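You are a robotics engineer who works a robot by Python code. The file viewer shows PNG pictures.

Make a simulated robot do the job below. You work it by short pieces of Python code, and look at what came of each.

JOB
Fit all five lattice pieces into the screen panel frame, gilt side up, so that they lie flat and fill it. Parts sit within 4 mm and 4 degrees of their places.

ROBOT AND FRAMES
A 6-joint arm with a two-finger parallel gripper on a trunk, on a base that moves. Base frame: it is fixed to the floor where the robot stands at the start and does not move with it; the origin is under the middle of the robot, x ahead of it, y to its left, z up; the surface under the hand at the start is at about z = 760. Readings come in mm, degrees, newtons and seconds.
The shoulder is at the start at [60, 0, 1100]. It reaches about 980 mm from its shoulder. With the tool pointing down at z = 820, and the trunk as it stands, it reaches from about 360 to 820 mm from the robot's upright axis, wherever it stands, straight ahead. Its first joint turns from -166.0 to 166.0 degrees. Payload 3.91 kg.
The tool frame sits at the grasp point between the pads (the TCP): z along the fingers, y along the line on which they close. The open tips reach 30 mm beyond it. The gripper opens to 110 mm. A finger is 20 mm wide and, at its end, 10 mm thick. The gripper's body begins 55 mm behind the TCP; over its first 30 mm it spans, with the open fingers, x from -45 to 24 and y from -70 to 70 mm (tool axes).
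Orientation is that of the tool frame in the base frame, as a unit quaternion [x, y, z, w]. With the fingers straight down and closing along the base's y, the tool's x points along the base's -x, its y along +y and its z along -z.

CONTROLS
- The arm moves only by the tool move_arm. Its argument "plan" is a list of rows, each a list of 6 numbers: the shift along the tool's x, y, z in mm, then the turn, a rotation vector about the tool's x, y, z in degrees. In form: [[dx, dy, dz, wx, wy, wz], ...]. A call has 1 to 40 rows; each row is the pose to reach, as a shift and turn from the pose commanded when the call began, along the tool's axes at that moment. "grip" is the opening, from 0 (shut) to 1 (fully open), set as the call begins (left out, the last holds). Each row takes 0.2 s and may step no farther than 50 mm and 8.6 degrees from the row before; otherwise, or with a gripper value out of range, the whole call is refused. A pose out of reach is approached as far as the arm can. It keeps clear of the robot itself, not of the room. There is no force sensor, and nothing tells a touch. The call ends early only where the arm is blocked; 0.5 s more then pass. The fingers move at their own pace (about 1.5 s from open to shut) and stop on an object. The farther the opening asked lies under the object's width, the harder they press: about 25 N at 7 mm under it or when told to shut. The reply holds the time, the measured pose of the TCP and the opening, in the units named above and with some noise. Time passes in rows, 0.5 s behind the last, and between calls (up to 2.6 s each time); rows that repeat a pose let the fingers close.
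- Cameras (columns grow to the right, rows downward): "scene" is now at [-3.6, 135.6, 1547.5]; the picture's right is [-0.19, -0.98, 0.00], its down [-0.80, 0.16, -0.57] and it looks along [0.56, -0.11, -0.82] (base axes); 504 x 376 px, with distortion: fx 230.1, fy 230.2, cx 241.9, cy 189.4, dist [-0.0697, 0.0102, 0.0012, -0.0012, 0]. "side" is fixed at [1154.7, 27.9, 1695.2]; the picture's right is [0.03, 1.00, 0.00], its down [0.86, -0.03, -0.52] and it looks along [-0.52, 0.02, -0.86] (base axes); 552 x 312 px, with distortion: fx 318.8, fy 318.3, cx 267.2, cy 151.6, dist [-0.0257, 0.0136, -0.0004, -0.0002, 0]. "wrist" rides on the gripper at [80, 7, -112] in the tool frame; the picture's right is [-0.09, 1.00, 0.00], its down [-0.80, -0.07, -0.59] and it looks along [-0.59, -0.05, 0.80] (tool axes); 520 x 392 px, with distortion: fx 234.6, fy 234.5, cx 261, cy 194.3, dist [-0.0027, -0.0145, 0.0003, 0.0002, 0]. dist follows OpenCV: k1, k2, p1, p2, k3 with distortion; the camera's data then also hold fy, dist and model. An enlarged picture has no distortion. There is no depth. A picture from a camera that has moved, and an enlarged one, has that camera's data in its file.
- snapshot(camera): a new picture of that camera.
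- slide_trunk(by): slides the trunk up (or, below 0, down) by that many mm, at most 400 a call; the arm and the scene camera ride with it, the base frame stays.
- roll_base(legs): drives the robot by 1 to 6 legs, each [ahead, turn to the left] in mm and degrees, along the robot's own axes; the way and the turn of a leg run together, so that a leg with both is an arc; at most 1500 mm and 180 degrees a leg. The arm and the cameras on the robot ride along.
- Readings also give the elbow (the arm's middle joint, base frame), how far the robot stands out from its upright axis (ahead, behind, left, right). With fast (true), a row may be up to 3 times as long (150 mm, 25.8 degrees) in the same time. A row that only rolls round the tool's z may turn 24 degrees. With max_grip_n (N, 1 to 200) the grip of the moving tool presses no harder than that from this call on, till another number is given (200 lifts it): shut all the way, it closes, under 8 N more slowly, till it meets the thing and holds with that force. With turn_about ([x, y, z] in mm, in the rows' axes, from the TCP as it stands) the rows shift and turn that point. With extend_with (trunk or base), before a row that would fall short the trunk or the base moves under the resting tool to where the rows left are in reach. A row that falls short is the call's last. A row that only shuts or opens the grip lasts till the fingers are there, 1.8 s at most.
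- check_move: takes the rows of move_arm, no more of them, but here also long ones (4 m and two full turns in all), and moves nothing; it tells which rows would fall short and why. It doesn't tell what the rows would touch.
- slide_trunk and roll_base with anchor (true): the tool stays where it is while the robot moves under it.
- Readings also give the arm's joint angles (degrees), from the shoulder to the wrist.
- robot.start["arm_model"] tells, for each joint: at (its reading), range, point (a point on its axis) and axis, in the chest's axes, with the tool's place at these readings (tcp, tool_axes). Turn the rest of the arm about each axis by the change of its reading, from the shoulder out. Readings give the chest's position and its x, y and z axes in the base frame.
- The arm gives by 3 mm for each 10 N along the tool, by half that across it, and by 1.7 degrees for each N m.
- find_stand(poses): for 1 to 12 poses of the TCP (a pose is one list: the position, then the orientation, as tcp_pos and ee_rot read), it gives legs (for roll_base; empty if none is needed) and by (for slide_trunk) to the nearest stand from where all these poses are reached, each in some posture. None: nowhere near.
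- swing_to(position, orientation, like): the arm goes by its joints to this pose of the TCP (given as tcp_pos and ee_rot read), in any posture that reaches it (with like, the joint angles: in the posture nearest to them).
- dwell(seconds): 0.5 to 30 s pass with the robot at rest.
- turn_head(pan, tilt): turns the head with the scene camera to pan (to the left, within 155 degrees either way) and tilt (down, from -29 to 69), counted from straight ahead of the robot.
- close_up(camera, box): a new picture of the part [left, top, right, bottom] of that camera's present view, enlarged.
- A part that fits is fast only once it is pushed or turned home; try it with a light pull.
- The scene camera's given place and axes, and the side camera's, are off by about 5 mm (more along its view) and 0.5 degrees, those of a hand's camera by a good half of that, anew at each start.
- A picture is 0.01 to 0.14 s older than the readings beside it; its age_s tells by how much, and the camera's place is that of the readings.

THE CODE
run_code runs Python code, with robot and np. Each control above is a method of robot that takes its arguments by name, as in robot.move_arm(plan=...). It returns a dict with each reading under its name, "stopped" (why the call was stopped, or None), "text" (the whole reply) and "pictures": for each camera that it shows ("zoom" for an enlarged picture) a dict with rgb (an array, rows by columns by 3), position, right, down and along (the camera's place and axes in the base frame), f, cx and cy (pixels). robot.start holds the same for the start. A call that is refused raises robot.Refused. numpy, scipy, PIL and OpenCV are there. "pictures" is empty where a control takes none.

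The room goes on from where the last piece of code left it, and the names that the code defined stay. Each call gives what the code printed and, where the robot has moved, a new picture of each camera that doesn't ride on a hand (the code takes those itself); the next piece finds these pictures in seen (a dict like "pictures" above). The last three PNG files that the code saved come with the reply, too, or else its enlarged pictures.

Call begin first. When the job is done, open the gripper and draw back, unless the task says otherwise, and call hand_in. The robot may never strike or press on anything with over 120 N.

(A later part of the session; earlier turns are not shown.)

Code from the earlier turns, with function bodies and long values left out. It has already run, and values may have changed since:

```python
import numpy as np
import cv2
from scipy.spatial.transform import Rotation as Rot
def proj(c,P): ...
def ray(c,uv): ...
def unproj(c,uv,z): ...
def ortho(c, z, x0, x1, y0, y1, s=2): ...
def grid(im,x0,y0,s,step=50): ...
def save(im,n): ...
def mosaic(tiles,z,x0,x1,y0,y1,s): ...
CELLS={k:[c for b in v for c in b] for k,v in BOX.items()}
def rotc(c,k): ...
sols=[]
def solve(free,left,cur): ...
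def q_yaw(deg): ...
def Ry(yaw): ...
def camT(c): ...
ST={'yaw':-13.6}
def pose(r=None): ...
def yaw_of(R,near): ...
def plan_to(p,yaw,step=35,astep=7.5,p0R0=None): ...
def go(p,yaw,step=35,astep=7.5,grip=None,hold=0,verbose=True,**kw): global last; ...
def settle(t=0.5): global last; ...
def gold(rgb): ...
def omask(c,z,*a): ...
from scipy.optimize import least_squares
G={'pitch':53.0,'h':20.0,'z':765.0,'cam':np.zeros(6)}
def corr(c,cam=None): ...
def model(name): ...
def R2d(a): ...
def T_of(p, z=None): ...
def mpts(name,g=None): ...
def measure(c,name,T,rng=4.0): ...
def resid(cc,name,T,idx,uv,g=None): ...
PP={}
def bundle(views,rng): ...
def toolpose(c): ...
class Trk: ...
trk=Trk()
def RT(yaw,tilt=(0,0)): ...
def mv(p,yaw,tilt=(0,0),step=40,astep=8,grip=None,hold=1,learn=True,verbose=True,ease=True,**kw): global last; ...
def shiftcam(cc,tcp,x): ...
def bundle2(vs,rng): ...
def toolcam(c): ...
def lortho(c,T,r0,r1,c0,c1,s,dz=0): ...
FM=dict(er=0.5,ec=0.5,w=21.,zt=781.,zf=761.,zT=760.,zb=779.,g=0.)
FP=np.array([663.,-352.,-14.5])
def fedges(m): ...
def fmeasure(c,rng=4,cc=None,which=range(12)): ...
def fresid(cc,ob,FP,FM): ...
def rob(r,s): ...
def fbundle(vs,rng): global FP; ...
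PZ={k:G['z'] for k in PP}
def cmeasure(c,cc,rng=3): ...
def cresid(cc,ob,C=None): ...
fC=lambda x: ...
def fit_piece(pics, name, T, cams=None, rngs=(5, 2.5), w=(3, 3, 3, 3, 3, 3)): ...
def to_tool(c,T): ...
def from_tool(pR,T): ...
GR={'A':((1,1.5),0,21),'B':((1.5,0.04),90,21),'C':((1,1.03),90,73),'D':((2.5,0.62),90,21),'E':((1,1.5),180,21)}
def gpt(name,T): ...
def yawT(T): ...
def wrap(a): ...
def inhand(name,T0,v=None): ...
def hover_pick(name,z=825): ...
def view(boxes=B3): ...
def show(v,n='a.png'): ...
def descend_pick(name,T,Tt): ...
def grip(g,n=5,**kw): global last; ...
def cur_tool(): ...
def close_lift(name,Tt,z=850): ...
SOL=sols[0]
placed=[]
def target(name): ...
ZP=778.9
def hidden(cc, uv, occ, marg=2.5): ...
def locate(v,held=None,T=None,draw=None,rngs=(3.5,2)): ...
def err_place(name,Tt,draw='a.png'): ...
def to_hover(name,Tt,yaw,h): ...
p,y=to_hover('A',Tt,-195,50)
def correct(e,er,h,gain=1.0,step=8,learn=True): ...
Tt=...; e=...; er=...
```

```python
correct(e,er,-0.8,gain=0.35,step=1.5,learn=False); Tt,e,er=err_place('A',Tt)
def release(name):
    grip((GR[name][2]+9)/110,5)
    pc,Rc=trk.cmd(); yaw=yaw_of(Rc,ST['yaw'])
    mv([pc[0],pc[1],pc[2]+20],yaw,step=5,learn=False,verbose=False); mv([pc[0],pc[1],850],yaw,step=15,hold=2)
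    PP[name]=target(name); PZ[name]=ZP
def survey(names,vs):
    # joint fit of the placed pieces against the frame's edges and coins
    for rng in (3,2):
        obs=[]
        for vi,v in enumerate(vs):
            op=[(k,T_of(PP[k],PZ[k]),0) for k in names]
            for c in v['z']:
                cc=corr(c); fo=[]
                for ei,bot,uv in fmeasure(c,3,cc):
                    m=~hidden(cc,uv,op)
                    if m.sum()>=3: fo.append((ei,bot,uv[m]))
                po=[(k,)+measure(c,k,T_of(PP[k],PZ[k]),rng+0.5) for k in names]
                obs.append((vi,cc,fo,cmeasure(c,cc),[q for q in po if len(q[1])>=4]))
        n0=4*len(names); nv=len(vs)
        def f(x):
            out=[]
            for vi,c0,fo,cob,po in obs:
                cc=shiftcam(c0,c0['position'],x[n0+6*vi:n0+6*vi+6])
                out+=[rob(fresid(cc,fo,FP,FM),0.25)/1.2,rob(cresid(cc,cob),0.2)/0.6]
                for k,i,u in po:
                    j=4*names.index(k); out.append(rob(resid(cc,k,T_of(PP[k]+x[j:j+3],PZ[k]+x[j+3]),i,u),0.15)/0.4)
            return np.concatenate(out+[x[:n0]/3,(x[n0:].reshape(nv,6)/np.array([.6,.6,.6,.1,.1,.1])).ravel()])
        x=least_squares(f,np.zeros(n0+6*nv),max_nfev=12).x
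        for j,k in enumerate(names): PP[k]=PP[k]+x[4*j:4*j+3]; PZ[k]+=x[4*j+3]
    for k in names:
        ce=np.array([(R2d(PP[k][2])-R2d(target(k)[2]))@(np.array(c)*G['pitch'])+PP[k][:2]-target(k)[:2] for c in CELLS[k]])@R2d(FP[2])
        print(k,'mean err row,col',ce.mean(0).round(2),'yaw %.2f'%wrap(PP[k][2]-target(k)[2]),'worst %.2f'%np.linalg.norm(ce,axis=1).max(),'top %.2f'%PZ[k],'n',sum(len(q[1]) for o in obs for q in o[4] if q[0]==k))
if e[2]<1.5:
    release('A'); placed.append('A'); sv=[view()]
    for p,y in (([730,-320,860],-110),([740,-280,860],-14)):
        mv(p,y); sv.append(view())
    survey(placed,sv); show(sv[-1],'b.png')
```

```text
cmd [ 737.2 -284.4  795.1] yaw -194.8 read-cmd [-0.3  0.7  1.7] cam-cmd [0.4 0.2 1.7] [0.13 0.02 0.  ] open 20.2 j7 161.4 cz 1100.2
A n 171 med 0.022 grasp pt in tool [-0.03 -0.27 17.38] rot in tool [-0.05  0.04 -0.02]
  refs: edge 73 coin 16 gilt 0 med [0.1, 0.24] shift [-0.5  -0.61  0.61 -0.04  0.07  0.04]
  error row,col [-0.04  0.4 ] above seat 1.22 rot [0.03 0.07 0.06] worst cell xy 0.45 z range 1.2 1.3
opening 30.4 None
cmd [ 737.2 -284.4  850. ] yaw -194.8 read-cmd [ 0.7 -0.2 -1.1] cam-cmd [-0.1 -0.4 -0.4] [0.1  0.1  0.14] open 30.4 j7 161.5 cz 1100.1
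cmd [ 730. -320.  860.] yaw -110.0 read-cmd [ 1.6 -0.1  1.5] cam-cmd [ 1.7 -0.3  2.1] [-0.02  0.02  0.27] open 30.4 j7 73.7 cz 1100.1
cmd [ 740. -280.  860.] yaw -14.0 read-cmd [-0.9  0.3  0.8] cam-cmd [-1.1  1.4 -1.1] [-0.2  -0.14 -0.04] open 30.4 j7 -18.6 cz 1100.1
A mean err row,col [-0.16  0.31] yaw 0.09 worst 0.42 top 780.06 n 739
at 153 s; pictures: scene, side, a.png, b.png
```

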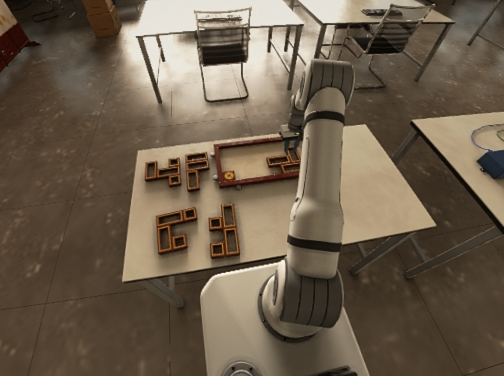

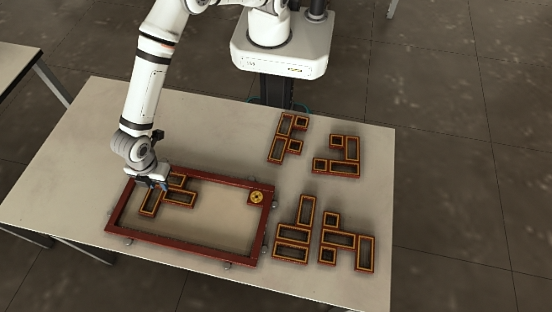

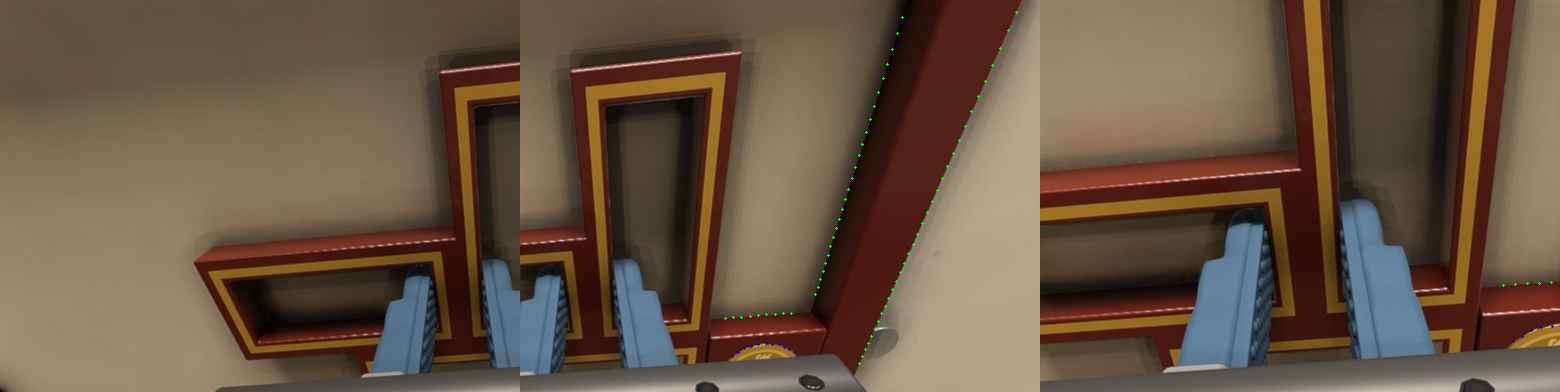

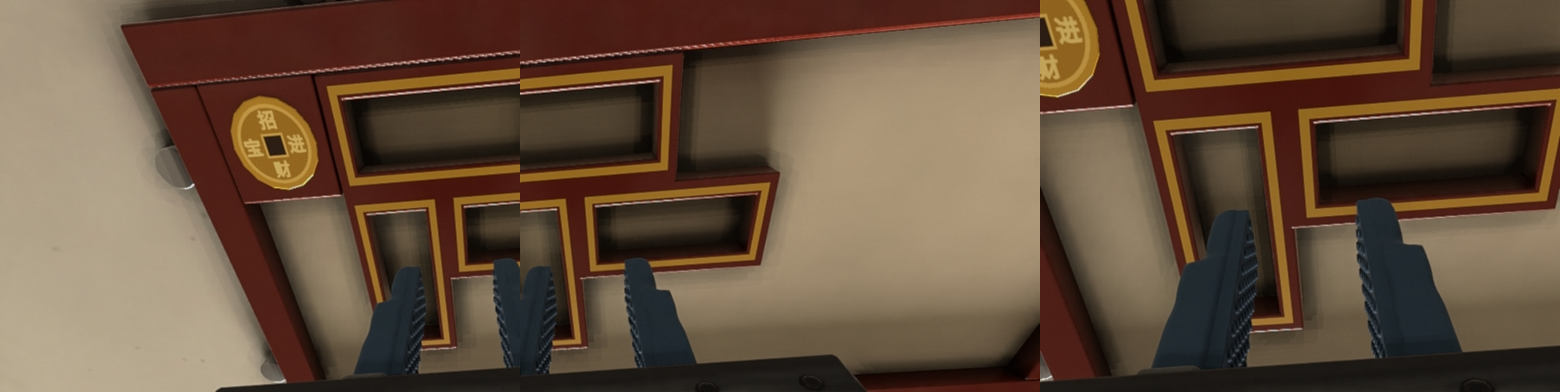

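```python
ZP=780.0
mv([700,100,860],30)
v,T,Tt=hover_pick('C'); show(v,'a.png')
v,T,Tt=descend_pick('C',T,Tt); show(v,'b.png')
```

```text
cmd [700. 100. 860.] yaw 30.0 read-cmd [-0.2 -0.1  0.7] cam-cmd [-0.3  0.7  1.4] [ 0.03  0.06 -0.17] open 30.4 j7 -25.8 cz 1100.1
cmd [610.1 276.6 860. ] yaw 80.3 read-cmd [ 0.5 -0.1 -0.1] cam-cmd [-0.9  0.7  0. ] [-0.26 -0.16 -0.05] open 84.4 j7 -51.6 cz 1100.1
cmd [610.1 276.6 825. ] yaw 80.3 read-cmd [-1.3  0.8  0.2] cam-cmd [ 0.8 -0.  -0.6] [-0.16 -0.14 -0.22] open 84.4 j7 -51.5 cz 1100.2
C n 193 med 0.019 grasp pt in tool [ 0.39 -0.74 49.03] rot in tool [-0.2  -0.23 -0.17]
cmd [610.8 276.1 793.5] yaw 80.5 read-cmd [0.9 0.8 0.8] cam-cmd [-1.1  0.7  0.3] [-0.11 -0.16  0.12] open 84.4 j7 -52.1 cz 1100.1
C n 133 med 0.017 grasp pt in tool [-0.06  0.13 17.89] rot in tool [-0.15 -0.26  0.31]
at 161 s; pictures: scene, side, a.png, b.png
```

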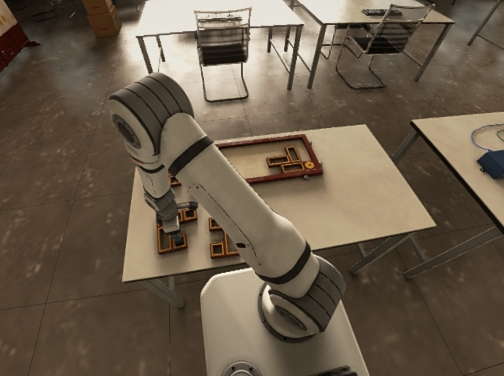

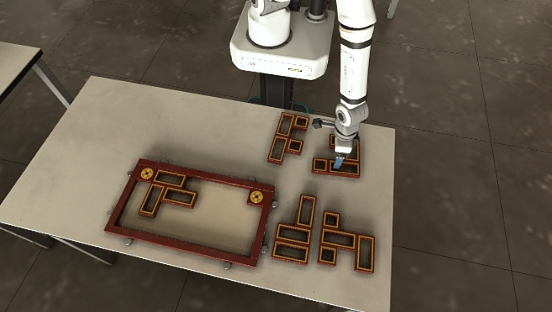

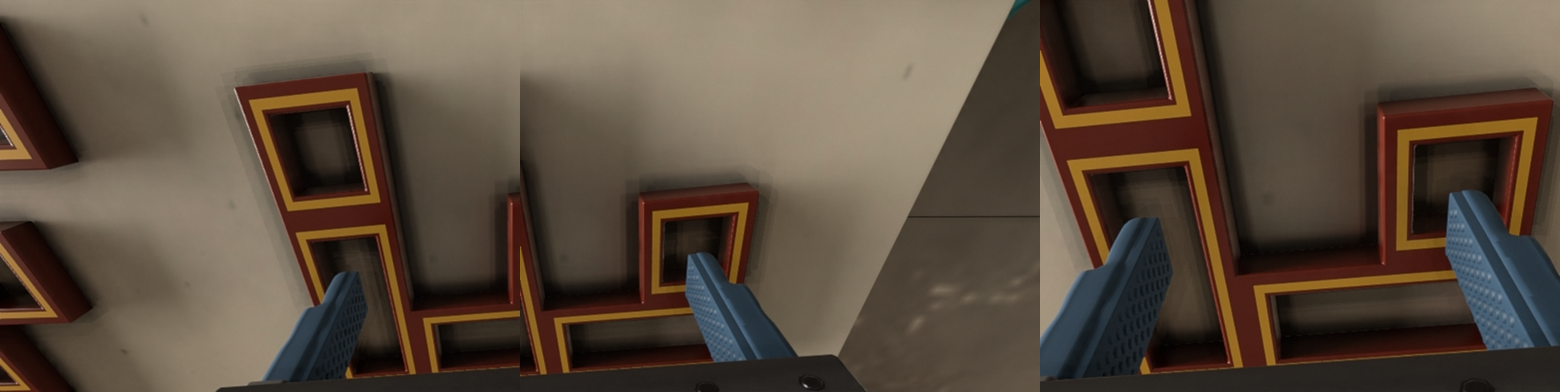

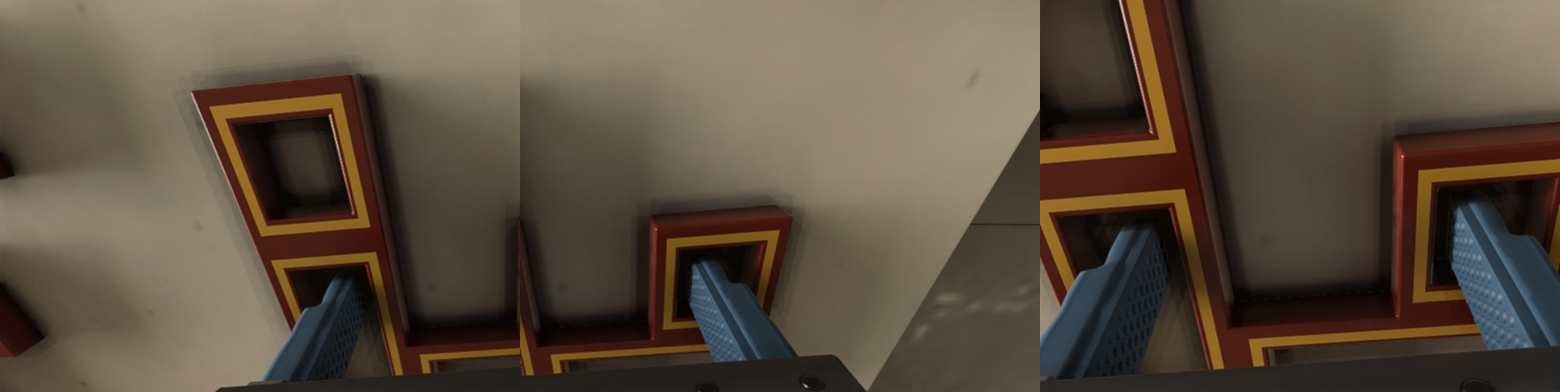

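```python
v,T,Tt=close_lift('C',Tt); show(v,'b.png')
assert abs(gpt('C',Tt)[2]-17.5)<2
p,y=to_hover('C',Tt,-15,45); print(p,y)
mv([740,-100,855],10,step=30,astep=6); mv(p,y,step=20,astep=5,hold=2)
Tt,e,er=err_place('C',Tt)
correct(e,er,21,gain=0.8); Tt,e,er=err_place('C',Tt)
```

```text
opening 72.1 None
C n 130 med 0.013 grasp pt in tool [-0.11 -0.3  17.76] rot in tool [-0.15 -0.2   0.21]
cmd [610.8 276.1 850. ] yaw 80.5 read-cmd [ 0.3  1.5 -0.2] cam-cmd [-1.5  0.5 -0.7] [-0.2  -0.07  0.15] open 72.1 j7 -52.2 cz 1100.1
C n 126 med 0.019 grasp pt in tool [-0.1  -0.3  17.74] rot in tool [-0.17 -0.28  0.2 ]
[ 782.12478244 -323.58413004  842.73538366] -14.557684077941644
cmd [ 740. -100.  855.] yaw 10.0 read-cmd [0.3 0.6 0.4] cam-cmd [-0.1  0.4  0.4] [0.32 0.12 0.04] open 72.1 j7 -27.5 cz 1100.1
cmd [ 782.1 -323.6  842.7] yaw -14.6 read-cmd [0.1 0.5 0.8] cam-cmd [-0.5 -0.2  0.2] [ 0.01  0.02 -0.16] open 72.1 j7 -19.3 cz 1100.1
C n 134 med 0.015 grasp pt in tool [-0.09 -0.28 17.82] rot in tool [-0.12 -0.15  0.23]
  refs: edge 45 coin 18 gilt 200 med [0.31, 0.08, 0.03] shift [ 0.54 -0.03 -0.07 -0.05  0.03  0.09]
  error row,col [ 0.06 -0.16] above seat 44.97 rot [ 0.04 -0.11 -0.1 ] worst cell xy 0.30 z range 44.8 45.1
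cmd [ 782.1 -323.5  818.8] yaw -14.5 read-cmd [0.1 0.5 0. ] cam-cmd [-0.8 -0.2  0.7] [ 0.07  0.07 -0.16] open 72.1 j7 -19.3 cz 1100.1
C n 134 med 0.019 grasp pt in tool [-0.09 -0.29 17.82] rot in tool [-0.12 -0.14  0.23]
  refs: edge 58 coin 5 gilt 76 med [0.1, 0.1, 0.04] shift [ 0.73  0.16 -0.69 -0.03  0.03  0.06]
  error row,col [-0.17 -0.01] above seat 20.96 rot [ 0.12 -0.07 -0.06] worst cell xy 0.23 z range 20.8 21.1
at 174 s; pictures: scene, side, b.png, a.png
```

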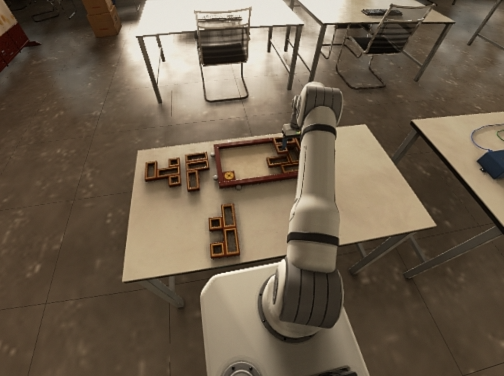

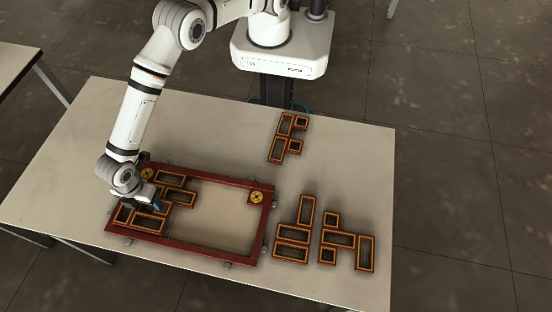

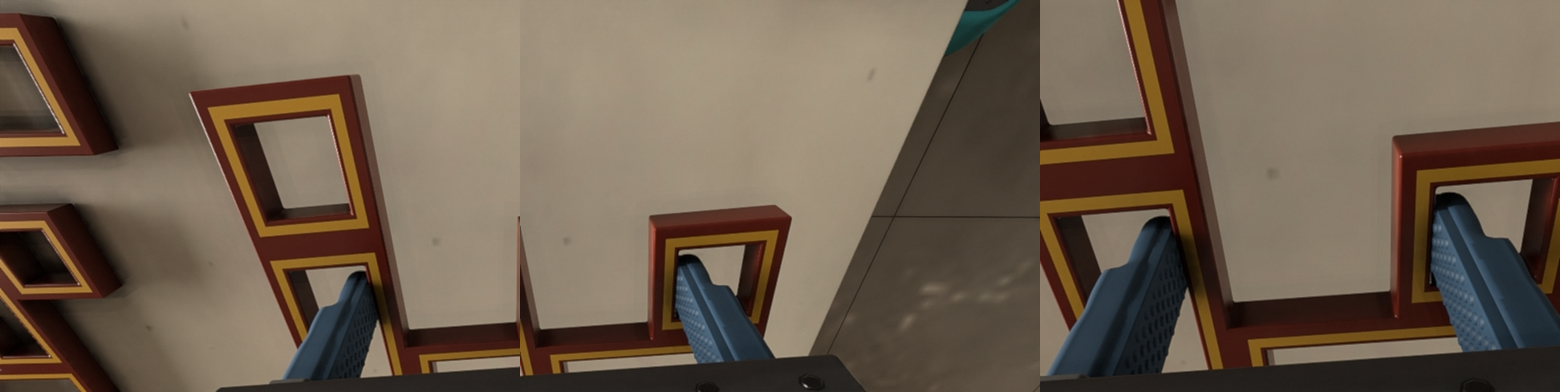

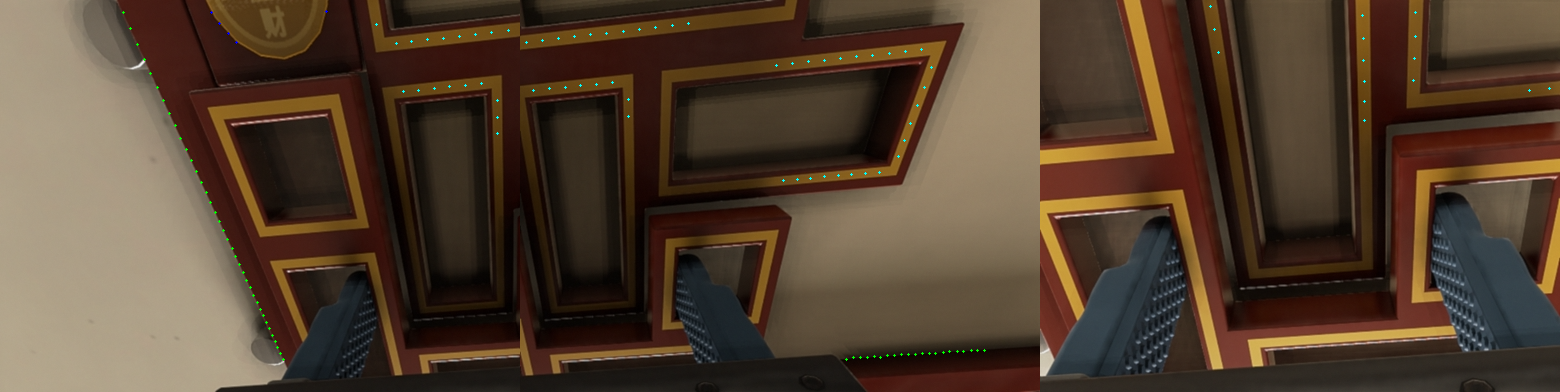

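```python
def insert(name,Tt,e,er):
    z0=gpt(name,Tt)[2]
    for h,gn in ((12,0.6),(4,0.6),(-1.3,0.5)):
        correct(e,er,h,gain=gn,step=2,learn=False); Tt,e,er=err_place(name,Tt)
        if e[2]>max(h,0)+1.6 or abs(gpt(name,Tt)[2]-z0)>0.6 or np.hypot(er[0],er[1])>0.8: print('NOT GOING DOWN FREELY'); return Tt,e,er,False
    return Tt,e,er,e[2]<0.8
Tt,e,er,ok=insert('C',Tt,e,er); print(ok)
if ok:
    release('C'); placed.append('C'); sv=[view()]
    mv([800,-300,860],-110); sv.append(view()); mv([760,-260,860],-170); sv.append(view())
    survey(placed,sv); show(sv[-2],'b.png')
```

```text
cmd [ 782.1 -323.5  809.8] yaw -14.5 read-cmd [ 0.2 -0.3  1.3] cam-cmd [ 1.2 -0.2  1. ] [ 0.05  0.   -0.13] open 72.1 j7 -19.3 cz 1100.1
C n 135 med 0.017 grasp pt in tool [-0.09 -0.29 17.82] rot in tool [-0.13 -0.14  0.22]
  refs: edge 60 coin 5 gilt 102 med [0.17, 0.13, 0.03] shift [-0.39 -0.09 -0.57 -0.05  0.1   0.03]
  error row,col [ 0.65 -0.09] above seat 12.29 rot [ 0.1  -0.07 -0.02] worst cell xy 0.67 z range 12.2 12.4
cmd [ 781.8 -323.4  801.5] yaw -14.4 read-cmd [ 0.5 -0.1  0.9] cam-cmd [ 0.1 -0.8  1.2] [-0.07 -0.03 -0.12] open 72.1 j7 -19.3 cz 1100.1
C n 135 med 0.019 grasp pt in tool [-0.09 -0.29 17.82] rot in tool [-0.13 -0.15  0.22]
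  refs: edge 59 coin 14 gilt 140 med [0.22, 0.11, 0.04] shift [ 0.86  0.39 -0.69  0.02  0.03  0.03]
  error row,col [ 0.53 -0.04] above seat 4.13 rot [ 0.03 -0.17 -0.  ] worst cell xy 0.53 z range 3.9 4.3
cmd [ 781.5 -323.3  796.1] yaw -14.4 read-cmd [ 1.7 -0.4  1.8] cam-cmd [-0.1  0.1  1.6] [-0.17  0.1  -0.2 ] open 72.1 j7 -19.0 cz 1100.2
C n 134 med 0.019 grasp pt in tool [-0.1  -0.29 17.82] rot in tool [-0.12 -0.12  0.22]
  refs: edge 58 coin 14 gilt 139 med [0.11, 0.11, 0.04] shift [ 0.71 -0.26  0.1  -0.03  0.03  0.04]
  error row,col [-0.17  0.01] above seat -0.07 rot [-0.12 -0.01 -0.07] worst cell xy 0.24 z range -0.2 0.1
True
opening 82.5 None
cmd [ 781.5 -323.3  850. ] yaw -14.4 read-cmd [0.3 1.7 0.2] cam-cmd [-1.2  0.7 -0.9] [-0.1   0.16 -0.15] open 82.5 j7 -19.1 cz 1100.1
cmd [ 800. -300.  860.] yaw -110.0 read-cmd [-0.9  0.8  1.2] cam-cmd [ 0.7 -0.9  0.2] [-0.43 -0.15  0.08] open 82.5 j7 78.7 cz 1100.1
cmd [ 760. -260.  860.] yaw -170.0 read-cmd [-0.4  0.8  1.8] cam-cmd [-0.5 -0.   1. ] [-0.21 -0.09 -0.13] open 82.5 j7 139.9 cz 1100.1
A mean err row,col [-0.42  0.29] yaw 0.07 worst 0.59 top 780.03 n 700
C mean err row,col [-0.35 -0.03] yaw -0.02 worst 0.36 top 780.04 n 698
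at 189 s; pictures: scene, side, a.png, b.png
```

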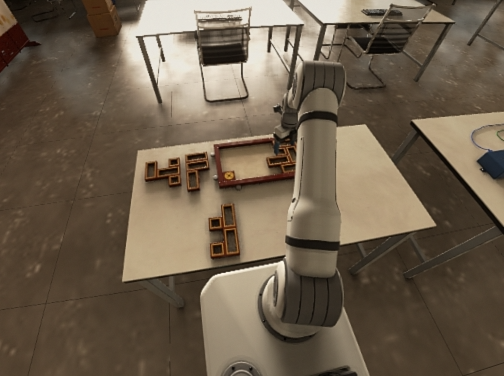

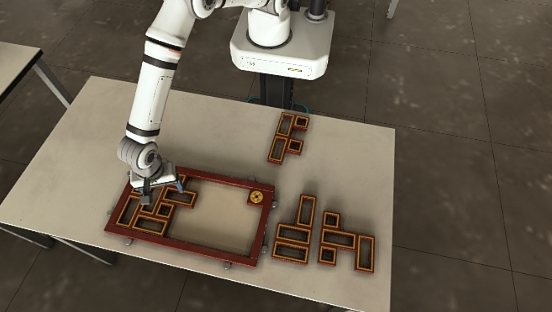

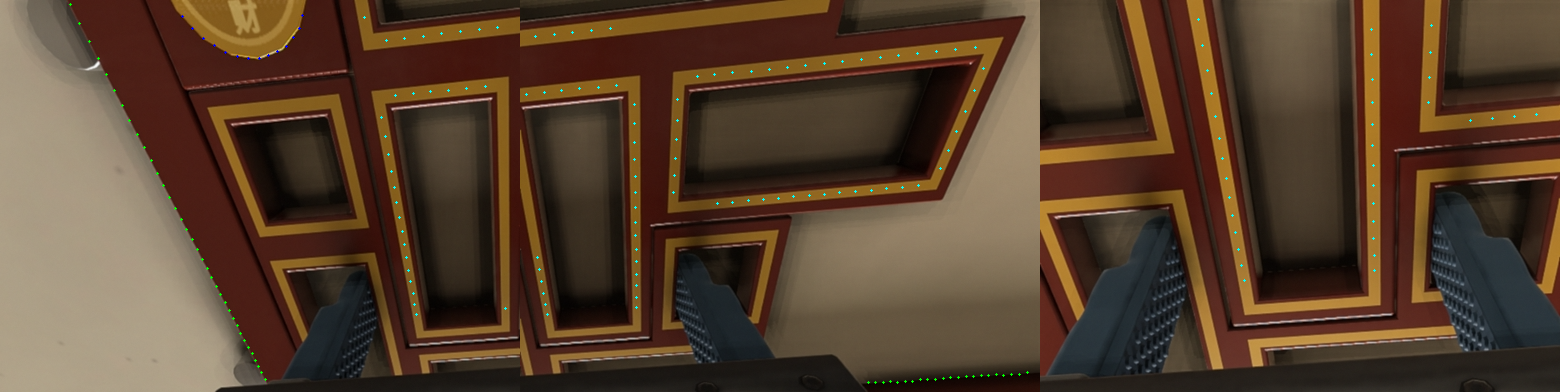

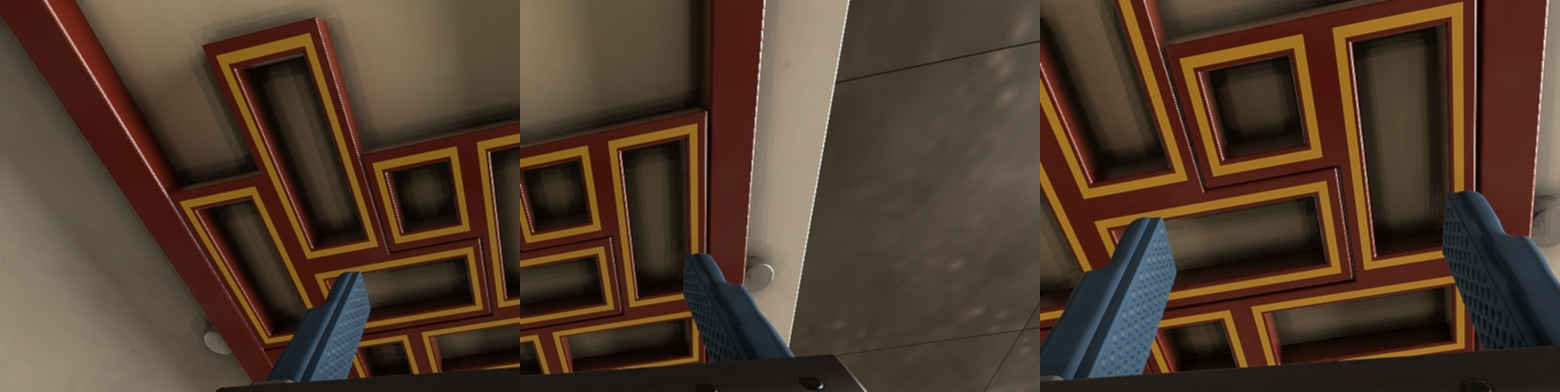

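```python
mv([800,-50,860],-50)
v,T,Tt=hover_pick('D'); show(v,'a.png')
v,T,Tt=descend_pick('D',T,Tt); show(v,'b.png')
```

```text
cmd [800. -50. 860.] yaw -50.0 read-cmd [-0.3  0.9 -0.4] cam-cmd [-0.2  0.3 -1.6] [0.13 0.02 0.14] open 82.5 j7 38.8 cz 1100.1
cmd [905.2 110.3 860. ] yaw 76.4 read-cmd [0.7 0.5 0.9] cam-cmd [0.3 0.7 0.4] [-0.16 -0.06 -0.11] open 33.2 j7 -72.2 cz 1100.1
cmd [905.2 110.3 825. ] yaw 76.4 read-cmd [0.2 0.7 1.2] cam-cmd [-1.6 -0.3  0.1] [-0.27  0.06 -0.11] open 33.2 j7 -72.1 cz 1100.2
D n 250 med 0.022 grasp pt in tool [-0.15 -0.59 49.05] rot in tool [ 0.   -0.27 -0.15]
cmd [905.8 110.3 793.5] yaw 76.5 read-cmd [-0.5  0.1 -0.4] cam-cmd [-1.3 -0.3  0.9] [-0.14  0.08 -0.32] open 33.2 j7 -72.1 cz 1100.1
D n 210 med 0.020 grasp pt in tool [ 0.11  0.46 17.63] rot in tool [-0.01 -0.19 -0.14]
at 200 s; pictures: scene, side, a.png, b.png
```

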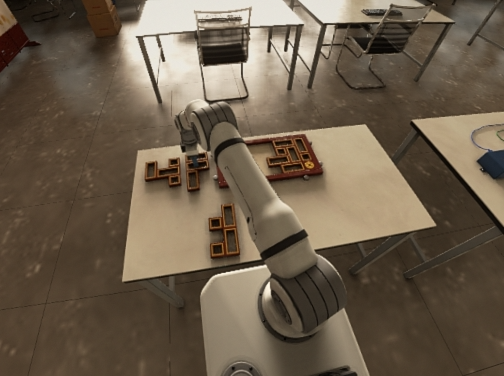

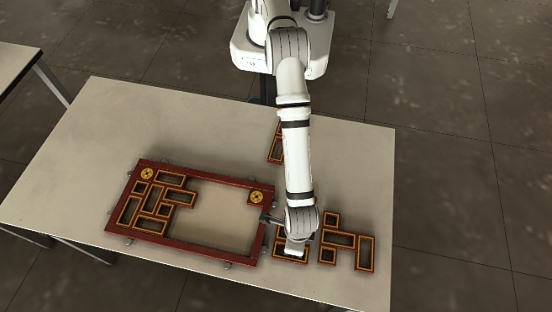

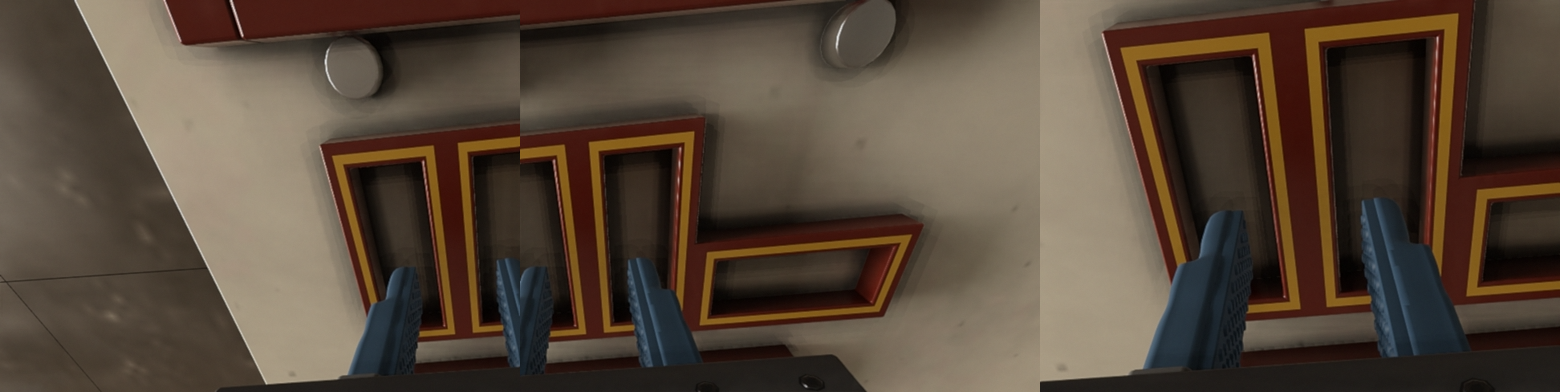

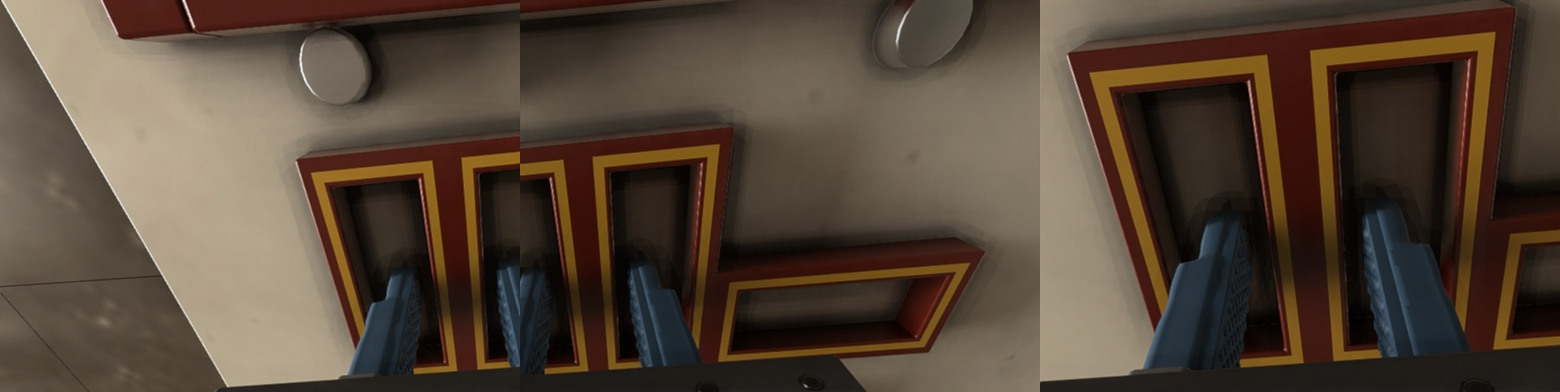

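```python
v,T,Tt=close_lift('D',Tt); show(v,'b.png')
assert abs(gpt('D',Tt)[2]-17.5)<2
p,y=to_hover('D',Tt,-15,45); print(p,y)
mv([p[0],p[1],850],y,step=25,astep=6); mv(p,y,step=10,hold=2)
Tt,e,er=err_place('D',Tt)
correct(e,er,21,gain=0.8); Tt,e,er=err_place('D',Tt)
```

```text
opening 20.2 None
D n 215 med 0.030 grasp pt in tool [ 0.16 -0.28 17.33] rot in tool [-0.07 -0.03  0.21]
cmd [905.8 110.3 850. ] yaw 76.5 read-cmd [ 0.7 -0.4  0.8] cam-cmd [-0.8  0.7 -0.6] [-0.12 -0.01  0.22] open 20.2 j7 -72.7 cz 1100.1
D n 215 med 0.031 grasp pt in tool [ 0.16 -0.28 17.32] rot in tool [-0.06 -0.05  0.2 ]
[ 845.20773224 -205.68287188  842.32431902] -14.558801278185967
cmd [ 845.2 -205.7  850. ] yaw -14.6 read-cmd [ 0.9 -0.1  0.5] cam-cmd [ 0.6 -1.5 -0.9] [0.18 0.01 0.04] open 20.2 j7 -8.6 cz 1100.1
cmd [ 845.2 -205.7  842.3] yaw -14.6 read-cmd [-0.1 -0.6 -0. ] cam-cmd [ 0.9 -1.6 -0.3] [0.12 0.09 0.24] open 20.2 j7 -8.6 cz 1100.2
D n 222 med 0.025 grasp pt in tool [ 0.16 -0.27 17.32] rot in tool [-0.04 -0.11  0.18]
  refs: edge 92 coin 0 gilt 187 med [0.14, 0.02] shift [-0.51  0.85  0.03  0.04  0.   -0.03]
  error row,col [ 0.52 -0.57] above seat 44.74 rot [ 0.17 -0.02  0.23] worst cell xy 0.94 z range 44.7 45.1
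cmd [ 844.9 -205.1  818.6] yaw -14.7 read-cmd [-0.5 -0.8  0.5] cam-cmd [-0.4 -0.5  0.9] [ 0.1   0.11 -0.13] open 20.2 j7 -8.1 cz 1100.1
D n 232 med 0.029 grasp pt in tool [ 0.16 -0.27 17.32] rot in tool [-0.04 -0.1   0.17]
  refs: edge 30 coin 0 gilt 160 med [0.11, 0.02] shift [ 0.38 -0.39 -0.85 -0.01  0.02  0.04]
  error row,col [-0.3  -0.39] above seat 21.33 rot [ 0.11  0.03 -0.24] worst cell xy 0.62 z range 21.3 21.5
at 211 s; pictures: scene, side, b.png, a.png
```

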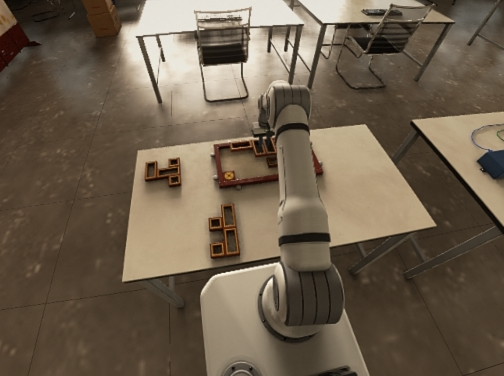

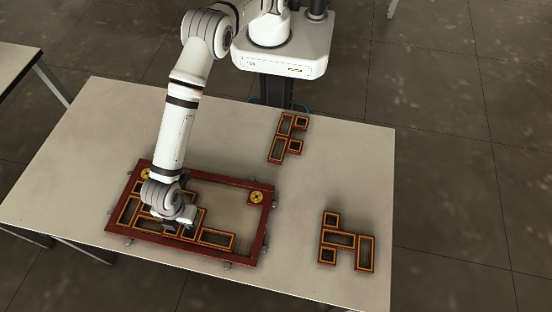

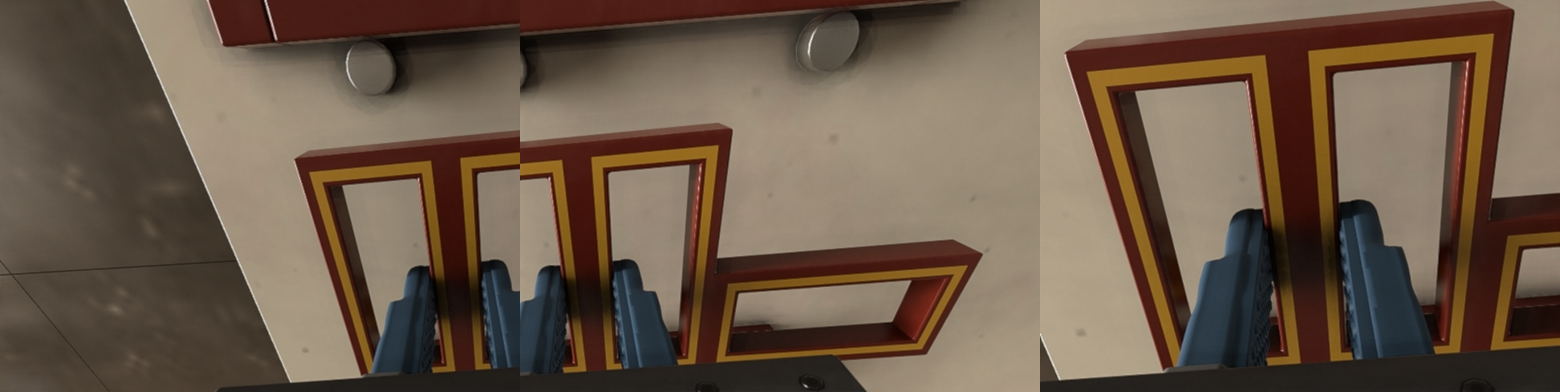

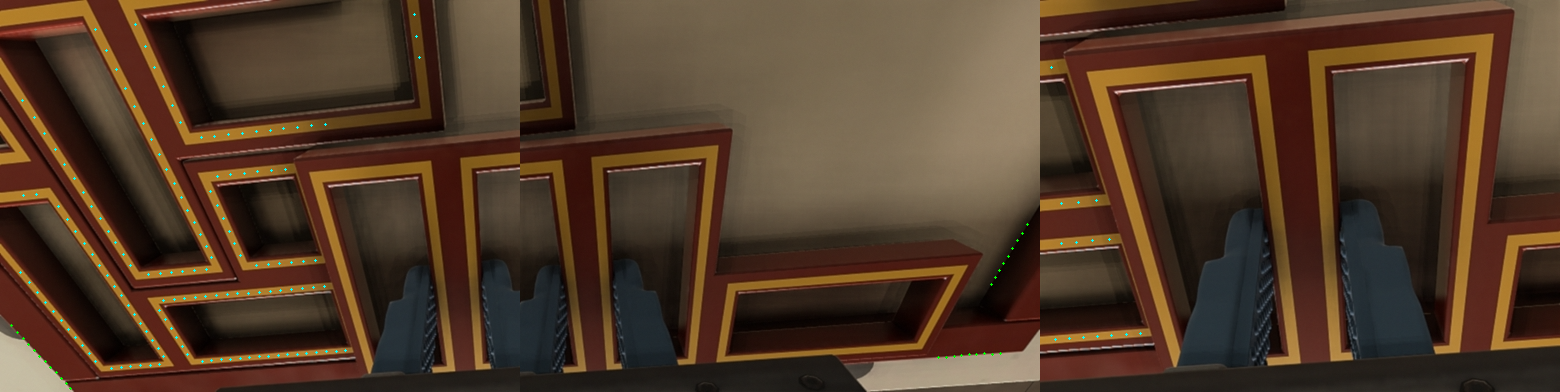

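```python
Tt,e,er,ok=insert('D',Tt,e,er); print(ok)
if ok:
    release('D'); placed.append('D'); sv=[view()]
    mv([830,-130,870],-110); sv.append(view()); mv([800,-200,870],-170); sv.append(view())
    survey(placed,sv); show(sv[-2],'b.png')
```

```text
cmd [ 845.1 -205.   809.3] yaw -14.6 read-cmd [-0.1  0.6  0.3] cam-cmd [ 0.6  0.2 -1.3] [ 0.19  0.14 -0.14] open 20.2 j7 -8.2 cz 1100.1
D n 232 med 0.025 grasp pt in tool [ 0.16 -0.27 17.32] rot in tool [-0.03 -0.12  0.14]
  refs: edge 33 coin 0 gilt 173 med [0.12, 0.03] shift [ 0.26 -0.8   0.89 -0.07 -0.02  0.03]
  error row,col [0.73 0.31] above seat 11.67 rot [ 0.13 -0.   -0.09] worst cell xy 0.98 z range 11.6 11.9
cmd [ 844.6 -205.   801.6] yaw -14.5 read-cmd [ 0.4  0.1 -0.5] cam-cmd [ 0.6 -1.3 -0.1] [ 0.09  0.21 -0.26] open 20.2 j7 -8.0 cz 1100.1
D n 242 med 0.028 grasp pt in tool [ 0.16 -0.27 17.32] rot in tool [-0.03 -0.13  0.13]
  refs: edge 24 coin 0 gilt 174 med [0.19, 0.03] shift [ 0.38  0.8  -0.34  0.01 -0.04  0.01]
  error row,col [0.4  0.36] above seat 3.89 rot [ 0.1   0.04 -0.17] worst cell xy 0.84 z range 3.8 4.1
cmd [ 844.4 -205.2  796.4] yaw -14.5 read-cmd [1.  0.1 0.8] cam-cmd [ 0.5 -1.1  0.3] [-0.01  0.2   0.08] open 20.2 j7 -8.4 cz 1100.2
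D n 234 med 0.026 grasp pt in tool [ 0.15 -0.26 17.32] rot in tool [ 0.   -0.09  0.13]
  refs: edge 5 coin 0 gilt 163 med [0.17, 0.03] shift [0.04 0.97 0.32 0.03 0.   0.04]
  error row,col [-0.43  0.45] above seat -0.24 rot [-0.    0.11  0.29] worst cell xy 1.22 z range -0.3 -0.2
True
opening 30.4 None
cmd [ 844.4 -205.2  850. ] yaw -14.5 read-cmd [ 1.3  0.2 -1.3] cam-cmd [ 2.2  0.3 -1.6] [0.12 0.18 0.04] open 30.4 j7 -8.5 cz 1100.1
cmd [ 830. -130.  870.] yaw -110.0 read-cmd [-0.3 -0.1  0.6] cam-cmd [ 0.1 -1.4 -0.6] [-0.13  0.27 -0.02] open 30.4 j7 92.8 cz 1100.1
cmd [ 800. -200.  870.] yaw -170.0 read-cmd [1.4 0.7 0. ] cam-cmd [ 0.1 -0.3 -0.7] [0.17 0.12 0.08] open 30.4 j7 145.9 cz 1100.1
A mean err row,col [-0.39  0.25] yaw 0.09 worst 0.56 top 780.06 n 225
C mean err row,col [-0.31 -0.05] yaw -0.01 worst 0.33 top 780.09 n 312
D mean err row,col [-0.67  0.53] yaw 0.31 worst 1.34 top 780.00 n 676
at 227 s; pictures: scene, side, a.png, b.png
```

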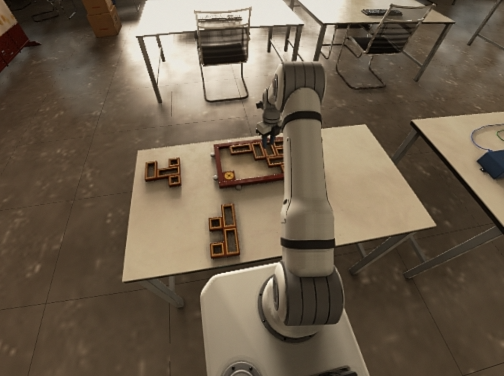

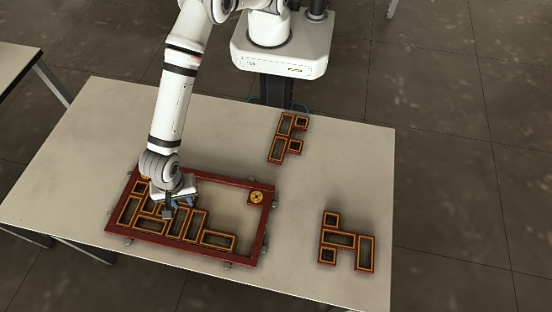

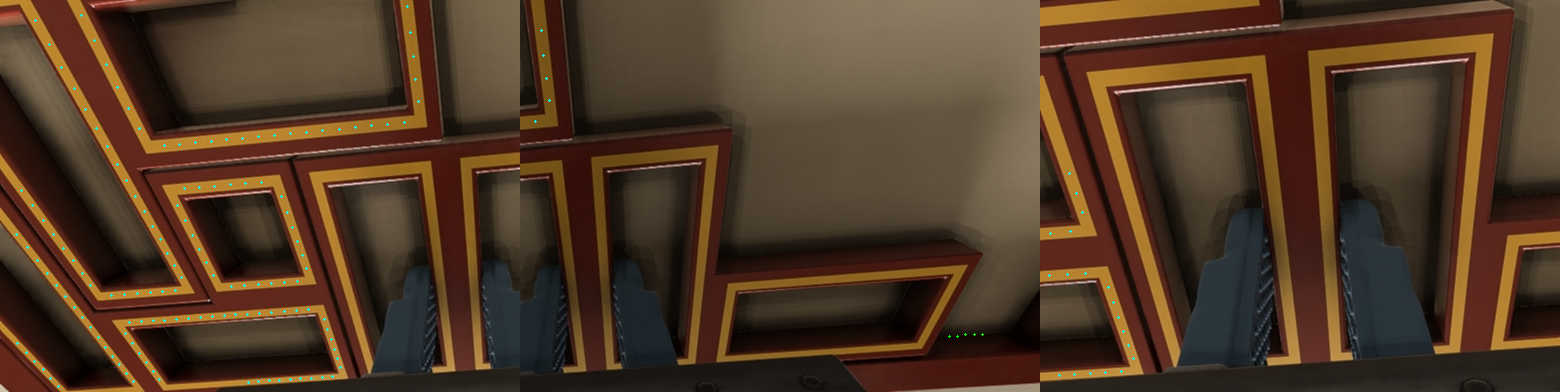

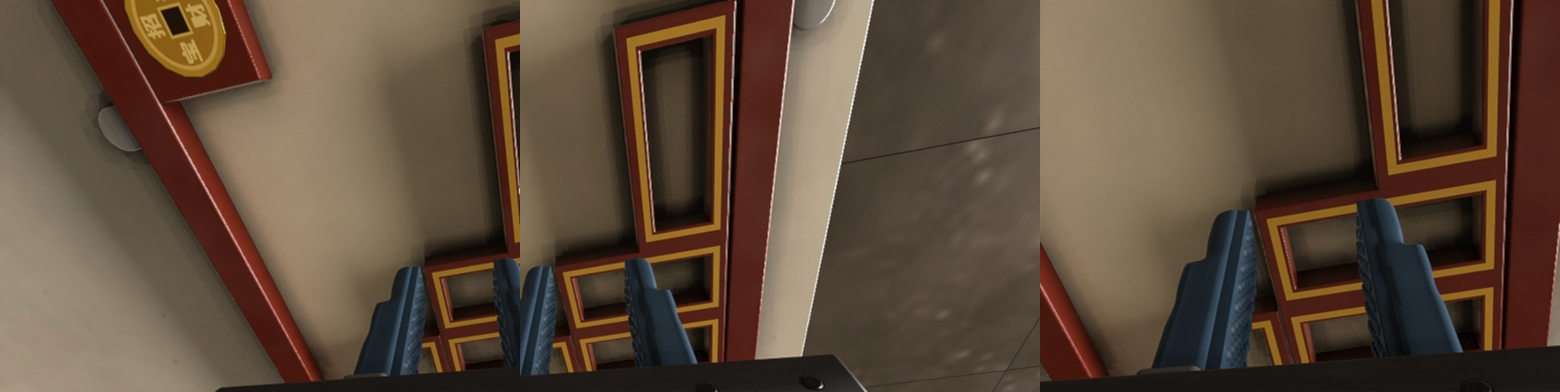

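```python
def descend_pick(name,T,Tt):
    pc,Rc=trk.cmd(); g=gpt(name,Tt); yaw=yaw_of(Rc,ST['yaw'])
    dyaw=wrap(yawT(T)+GR[name][1]-yaw_of(cur_tool()[1],yaw))
    d=Rc.apply([g[0],g[1],0]); assert np.linalg.norm(d)<5 and abs(dyaw)<2
    mv([pc[0]+0.7*d[0],pc[1]+0.7*d[1],PZ[name]+17.5],yaw+0.5*dyaw,step=8,hold=2)
    return inhand(name,T)
def biased(e,er,b):
    return e-np.r_[R2d(FP[2])@np.array(b[:2]),0], er-np.array([0,0,b[2]])
PP['D'][2]=wrap(PP['D'][2]); print(PP['D'])
v,T,Tt=hover_pick('D',828); v,T,Tt=descend_pick('D',T,Tt)
placed.remove('D'); grip(0,7)
Tt,e,er=err_place('D',Tt)
bD=(0.6,-0.4,-0.1)
for i in range(4):
    eb,erb=biased(e,er,bD)
    if i and np.linalg.norm(eb[:2])<0.4 and abs(erb[2])<0.13: break
    correct(eb,erb,0.7,gain=0.8,step=1,learn=False); Tt,e,er=err_place('D',Tt)
```

```text
[ 845.84909296  -71.25668505 -104.44413405]
cmd [ 844.6 -205.3  869.9] yaw -14.4 read-cmd [ 1.2 -0.5  1.6] cam-cmd [ 0.9 -0.7  1.5] [0.2  0.02 0.07] open 33.3 j7 -8.6 cz 1100.1
cmd [ 844.6 -205.3  828. ] yaw -14.4 read-cmd [ 1.5  0.7 -1.3] cam-cmd [ 1.2 -0.5 -1.6] [ 0.15  0.11 -0.06] open 33.3 j7 -8.4 cz 1100.2
D n 248 med 0.022 grasp pt in tool [ 0.83  0.45 47.37] rot in tool [ 0.18 -0.17 -0.07]
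cmd [ 844.2 -204.8  797.5] yaw -14.4 read-cmd [0.9 0.8 0.5] cam-cmd [ 1.  -0.5  0.3] [ 0.24  0.07 -0.05] open 33.3 j7 -8.4 cz 1100.2
D n 247 med 0.020 grasp pt in tool [ 0.15 -0.22 17.85] rot in tool [ 0.18 -0.15 -0.07]
opening 20.5 None
D n 231 med 0.035 grasp pt in tool [-0.61 -0.26 17.47] rot in tool [ 0.05  0.2  -0.05]
  refs: edge 8 coin 0 gilt 159 med [0.28, 0.02] shift [-0.06 -0.26  0.47 -0.03 -0.01  0.03]
  error row,col [-0.43  0.67] above seat -0.18 rot [0.12 0.32 0.33] worst cell xy 1.40 z range -0.3 0.0
cmd [ 844.9 -205.8  798.4] yaw -14.8 read-cmd [-0.6  0.2  0.8] cam-cmd [ 0.6 -0.1 -0.7] [0.15 0.18 0.22] open 20.5 j7 -8.4 cz 1100.1
D n 235 med 0.034 grasp pt in tool [-0.61 -0.26 17.48] rot in tool [ 0.05  0.2  -0.05]
  refs: edge 12 coin 0 gilt 165 med [0.1, 0.02] shift [-0.5  -0.26  0.1  -0.02  0.02 -0.01]
  error row,col [ 0.55 -0.59] above seat 0.32 rot [0.14 0.41 0.25] worst cell xy 0.99 z range 0.2 0.6
cmd [ 844.9 -205.7  798.8] yaw -15.0 read-cmd [-0.4  0.1  0.8] cam-cmd [ 0.1 -1.3  0.4] [0.07 0.25 0.08] open 20.5 j7 -8.0 cz 1100.1
D n 238 med 0.034 grasp pt in tool [-0.6  -0.26 17.47] rot in tool [ 0.05  0.2  -0.05]
  refs: edge 16 coin 0 gilt 167 med [0.24, 0.02] shift [ 0.02  0.48 -0.84  0.05  0.01  0.05]
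  error row,col [ 0.66 -0.63] above seat 0.82 rot [ 0.12  0.47 -0.1 ] worst cell xy 1.11 z range 0.6 1.1
at 238 s; pictures: scene, side, a.png
```

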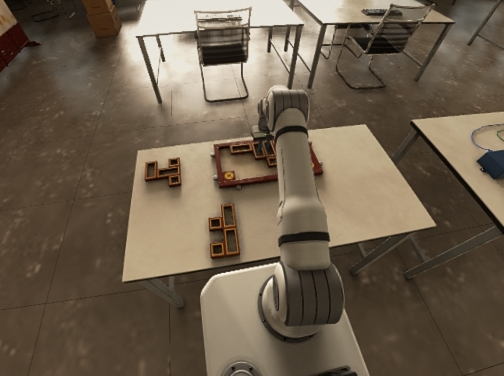

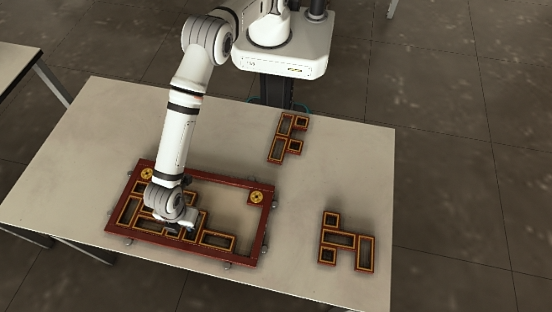

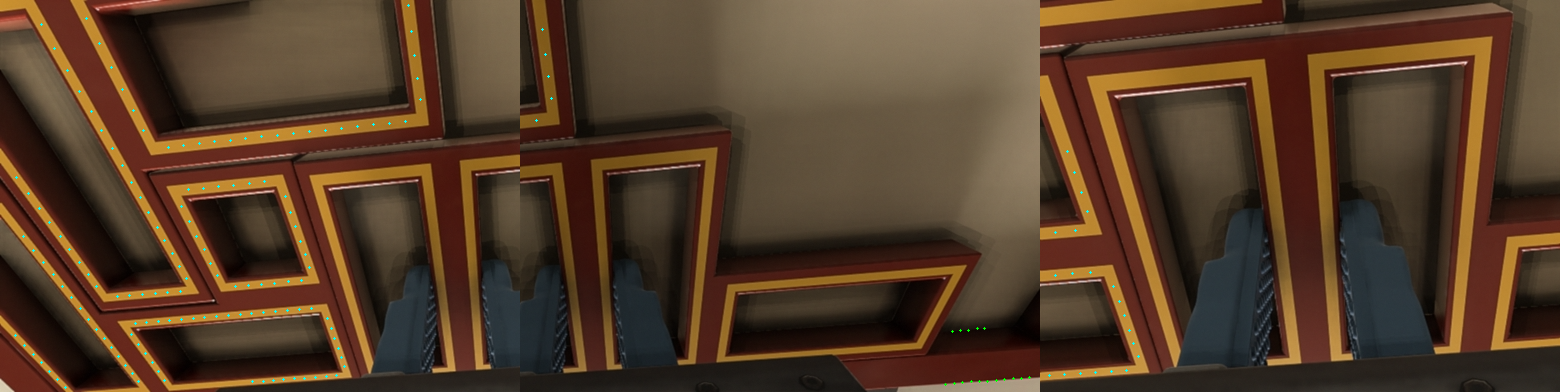

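```python
eb,erb=biased(e,er,bD); correct(eb,erb,-0.8,gain=0.3,step=1,learn=False); Tt,e,er=err_place('D',Tt)
release('D'); placed.append('D'); sv=[view()]
mv([850,-90,870],-14); sv.append(view())
survey(placed,sv)
mv([650,50,860],30)
v,T,Tt=hover_pick('B'); show(v,'a.png')
v,T,Tt=descend_pick('B',T,Tt); show(v,'b.png')
```

```text
cmd [ 844.9 -205.6  797.2] yaw -15.0 read-cmd [-0.3  0.   1.5] cam-cmd [ 0.3 -0.8  0.6] [0.08 0.17 0.12] open 20.5 j7 -8.1 cz 1100.2
D n 231 med 0.036 grasp pt in tool [-0.6  -0.26 17.46] rot in tool [ 0.05  0.2  -0.06]
  refs: edge 15 coin 0 gilt 164 med [0.13, 0.02] shift [-0.05  0.03 -0.39  0.04  0.    0.04]
  error row,col [ 0.8  -0.58] above seat -0.12 rot [ 0.12  0.38 -0.06] worst cell xy 1.11 z range -0.3 0.1
opening 30.3 None
cmd [ 844.9 -205.6  850. ] yaw -15.0 read-cmd [ 0.2 -0.6  1.5] cam-cmd [ 0.9 -0.   0.1] [0.2  0.13 0.12] open 30.3 j7 -8.0 cz 1100.1
cmd [850. -90. 870.] yaw -14.0 read-cmd [-1.6  0.8  2.5] cam-cmd [-0.2  0.8  1.1] [-0.1   0.06  0.17] open 30.3 j7 0.7 cz 1100.1
A mean err row,col [-0.27  0.29] yaw 0.12 worst 0.51 top 780.04 n 149
C mean err row,col [-0.13 -0.03] yaw 0.03 worst 0.16 top 780.00 n 246
D mean err row,col [ 0.95 -0.54] yaw -0.01 worst 1.11 top 779.96 n 440
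cmd [650.  50. 860.] yaw 30.0 read-cmd [-0.4 -0.6  1.3] cam-cmd [-1.1 -0.8  0.8] [ 0.03  0.15 -0.13] open 30.3 j7 -31.4 cz 1100.1
cmd [534.7  98.  860.1] yaw 72.9 read-cmd [ 0.7 -0.8 -0.1] cam-cmd [ 0.2  0.2 -1.3] [-0.17 -0.02  0.  ] open 33.2 j7 -65.6 cz 1100.1
cmd [534.7  98.  825. ] yaw 72.9 read-cmd [0.4 0.2 0. ] cam-cmd [-0.8 -0.2 -1. ] [-0.13 -0.05 -0.11] open 33.2 j7 -63.9 cz 1100.1
B n 210 med 0.016 grasp pt in tool [-0.49 -1.17 48.45] rot in tool [-0.04 -0.23 -0.11]
cmd [535.6  98.1 793.4] yaw 72.9 read-cmd [-0.1  0.1 -0.4] cam-cmd [-0.4  0.2  0.3] [ 0.    0.15 -0.27] open 33.2 j7 -62.6 cz 1100.1
B n 147 med 0.017 grasp pt in tool [-0.1  -0.29 17.49] rot in tool [ 0.07 -0.04 -0.15]
at 252 s; pictures: scene, side, a.png, b.png
```

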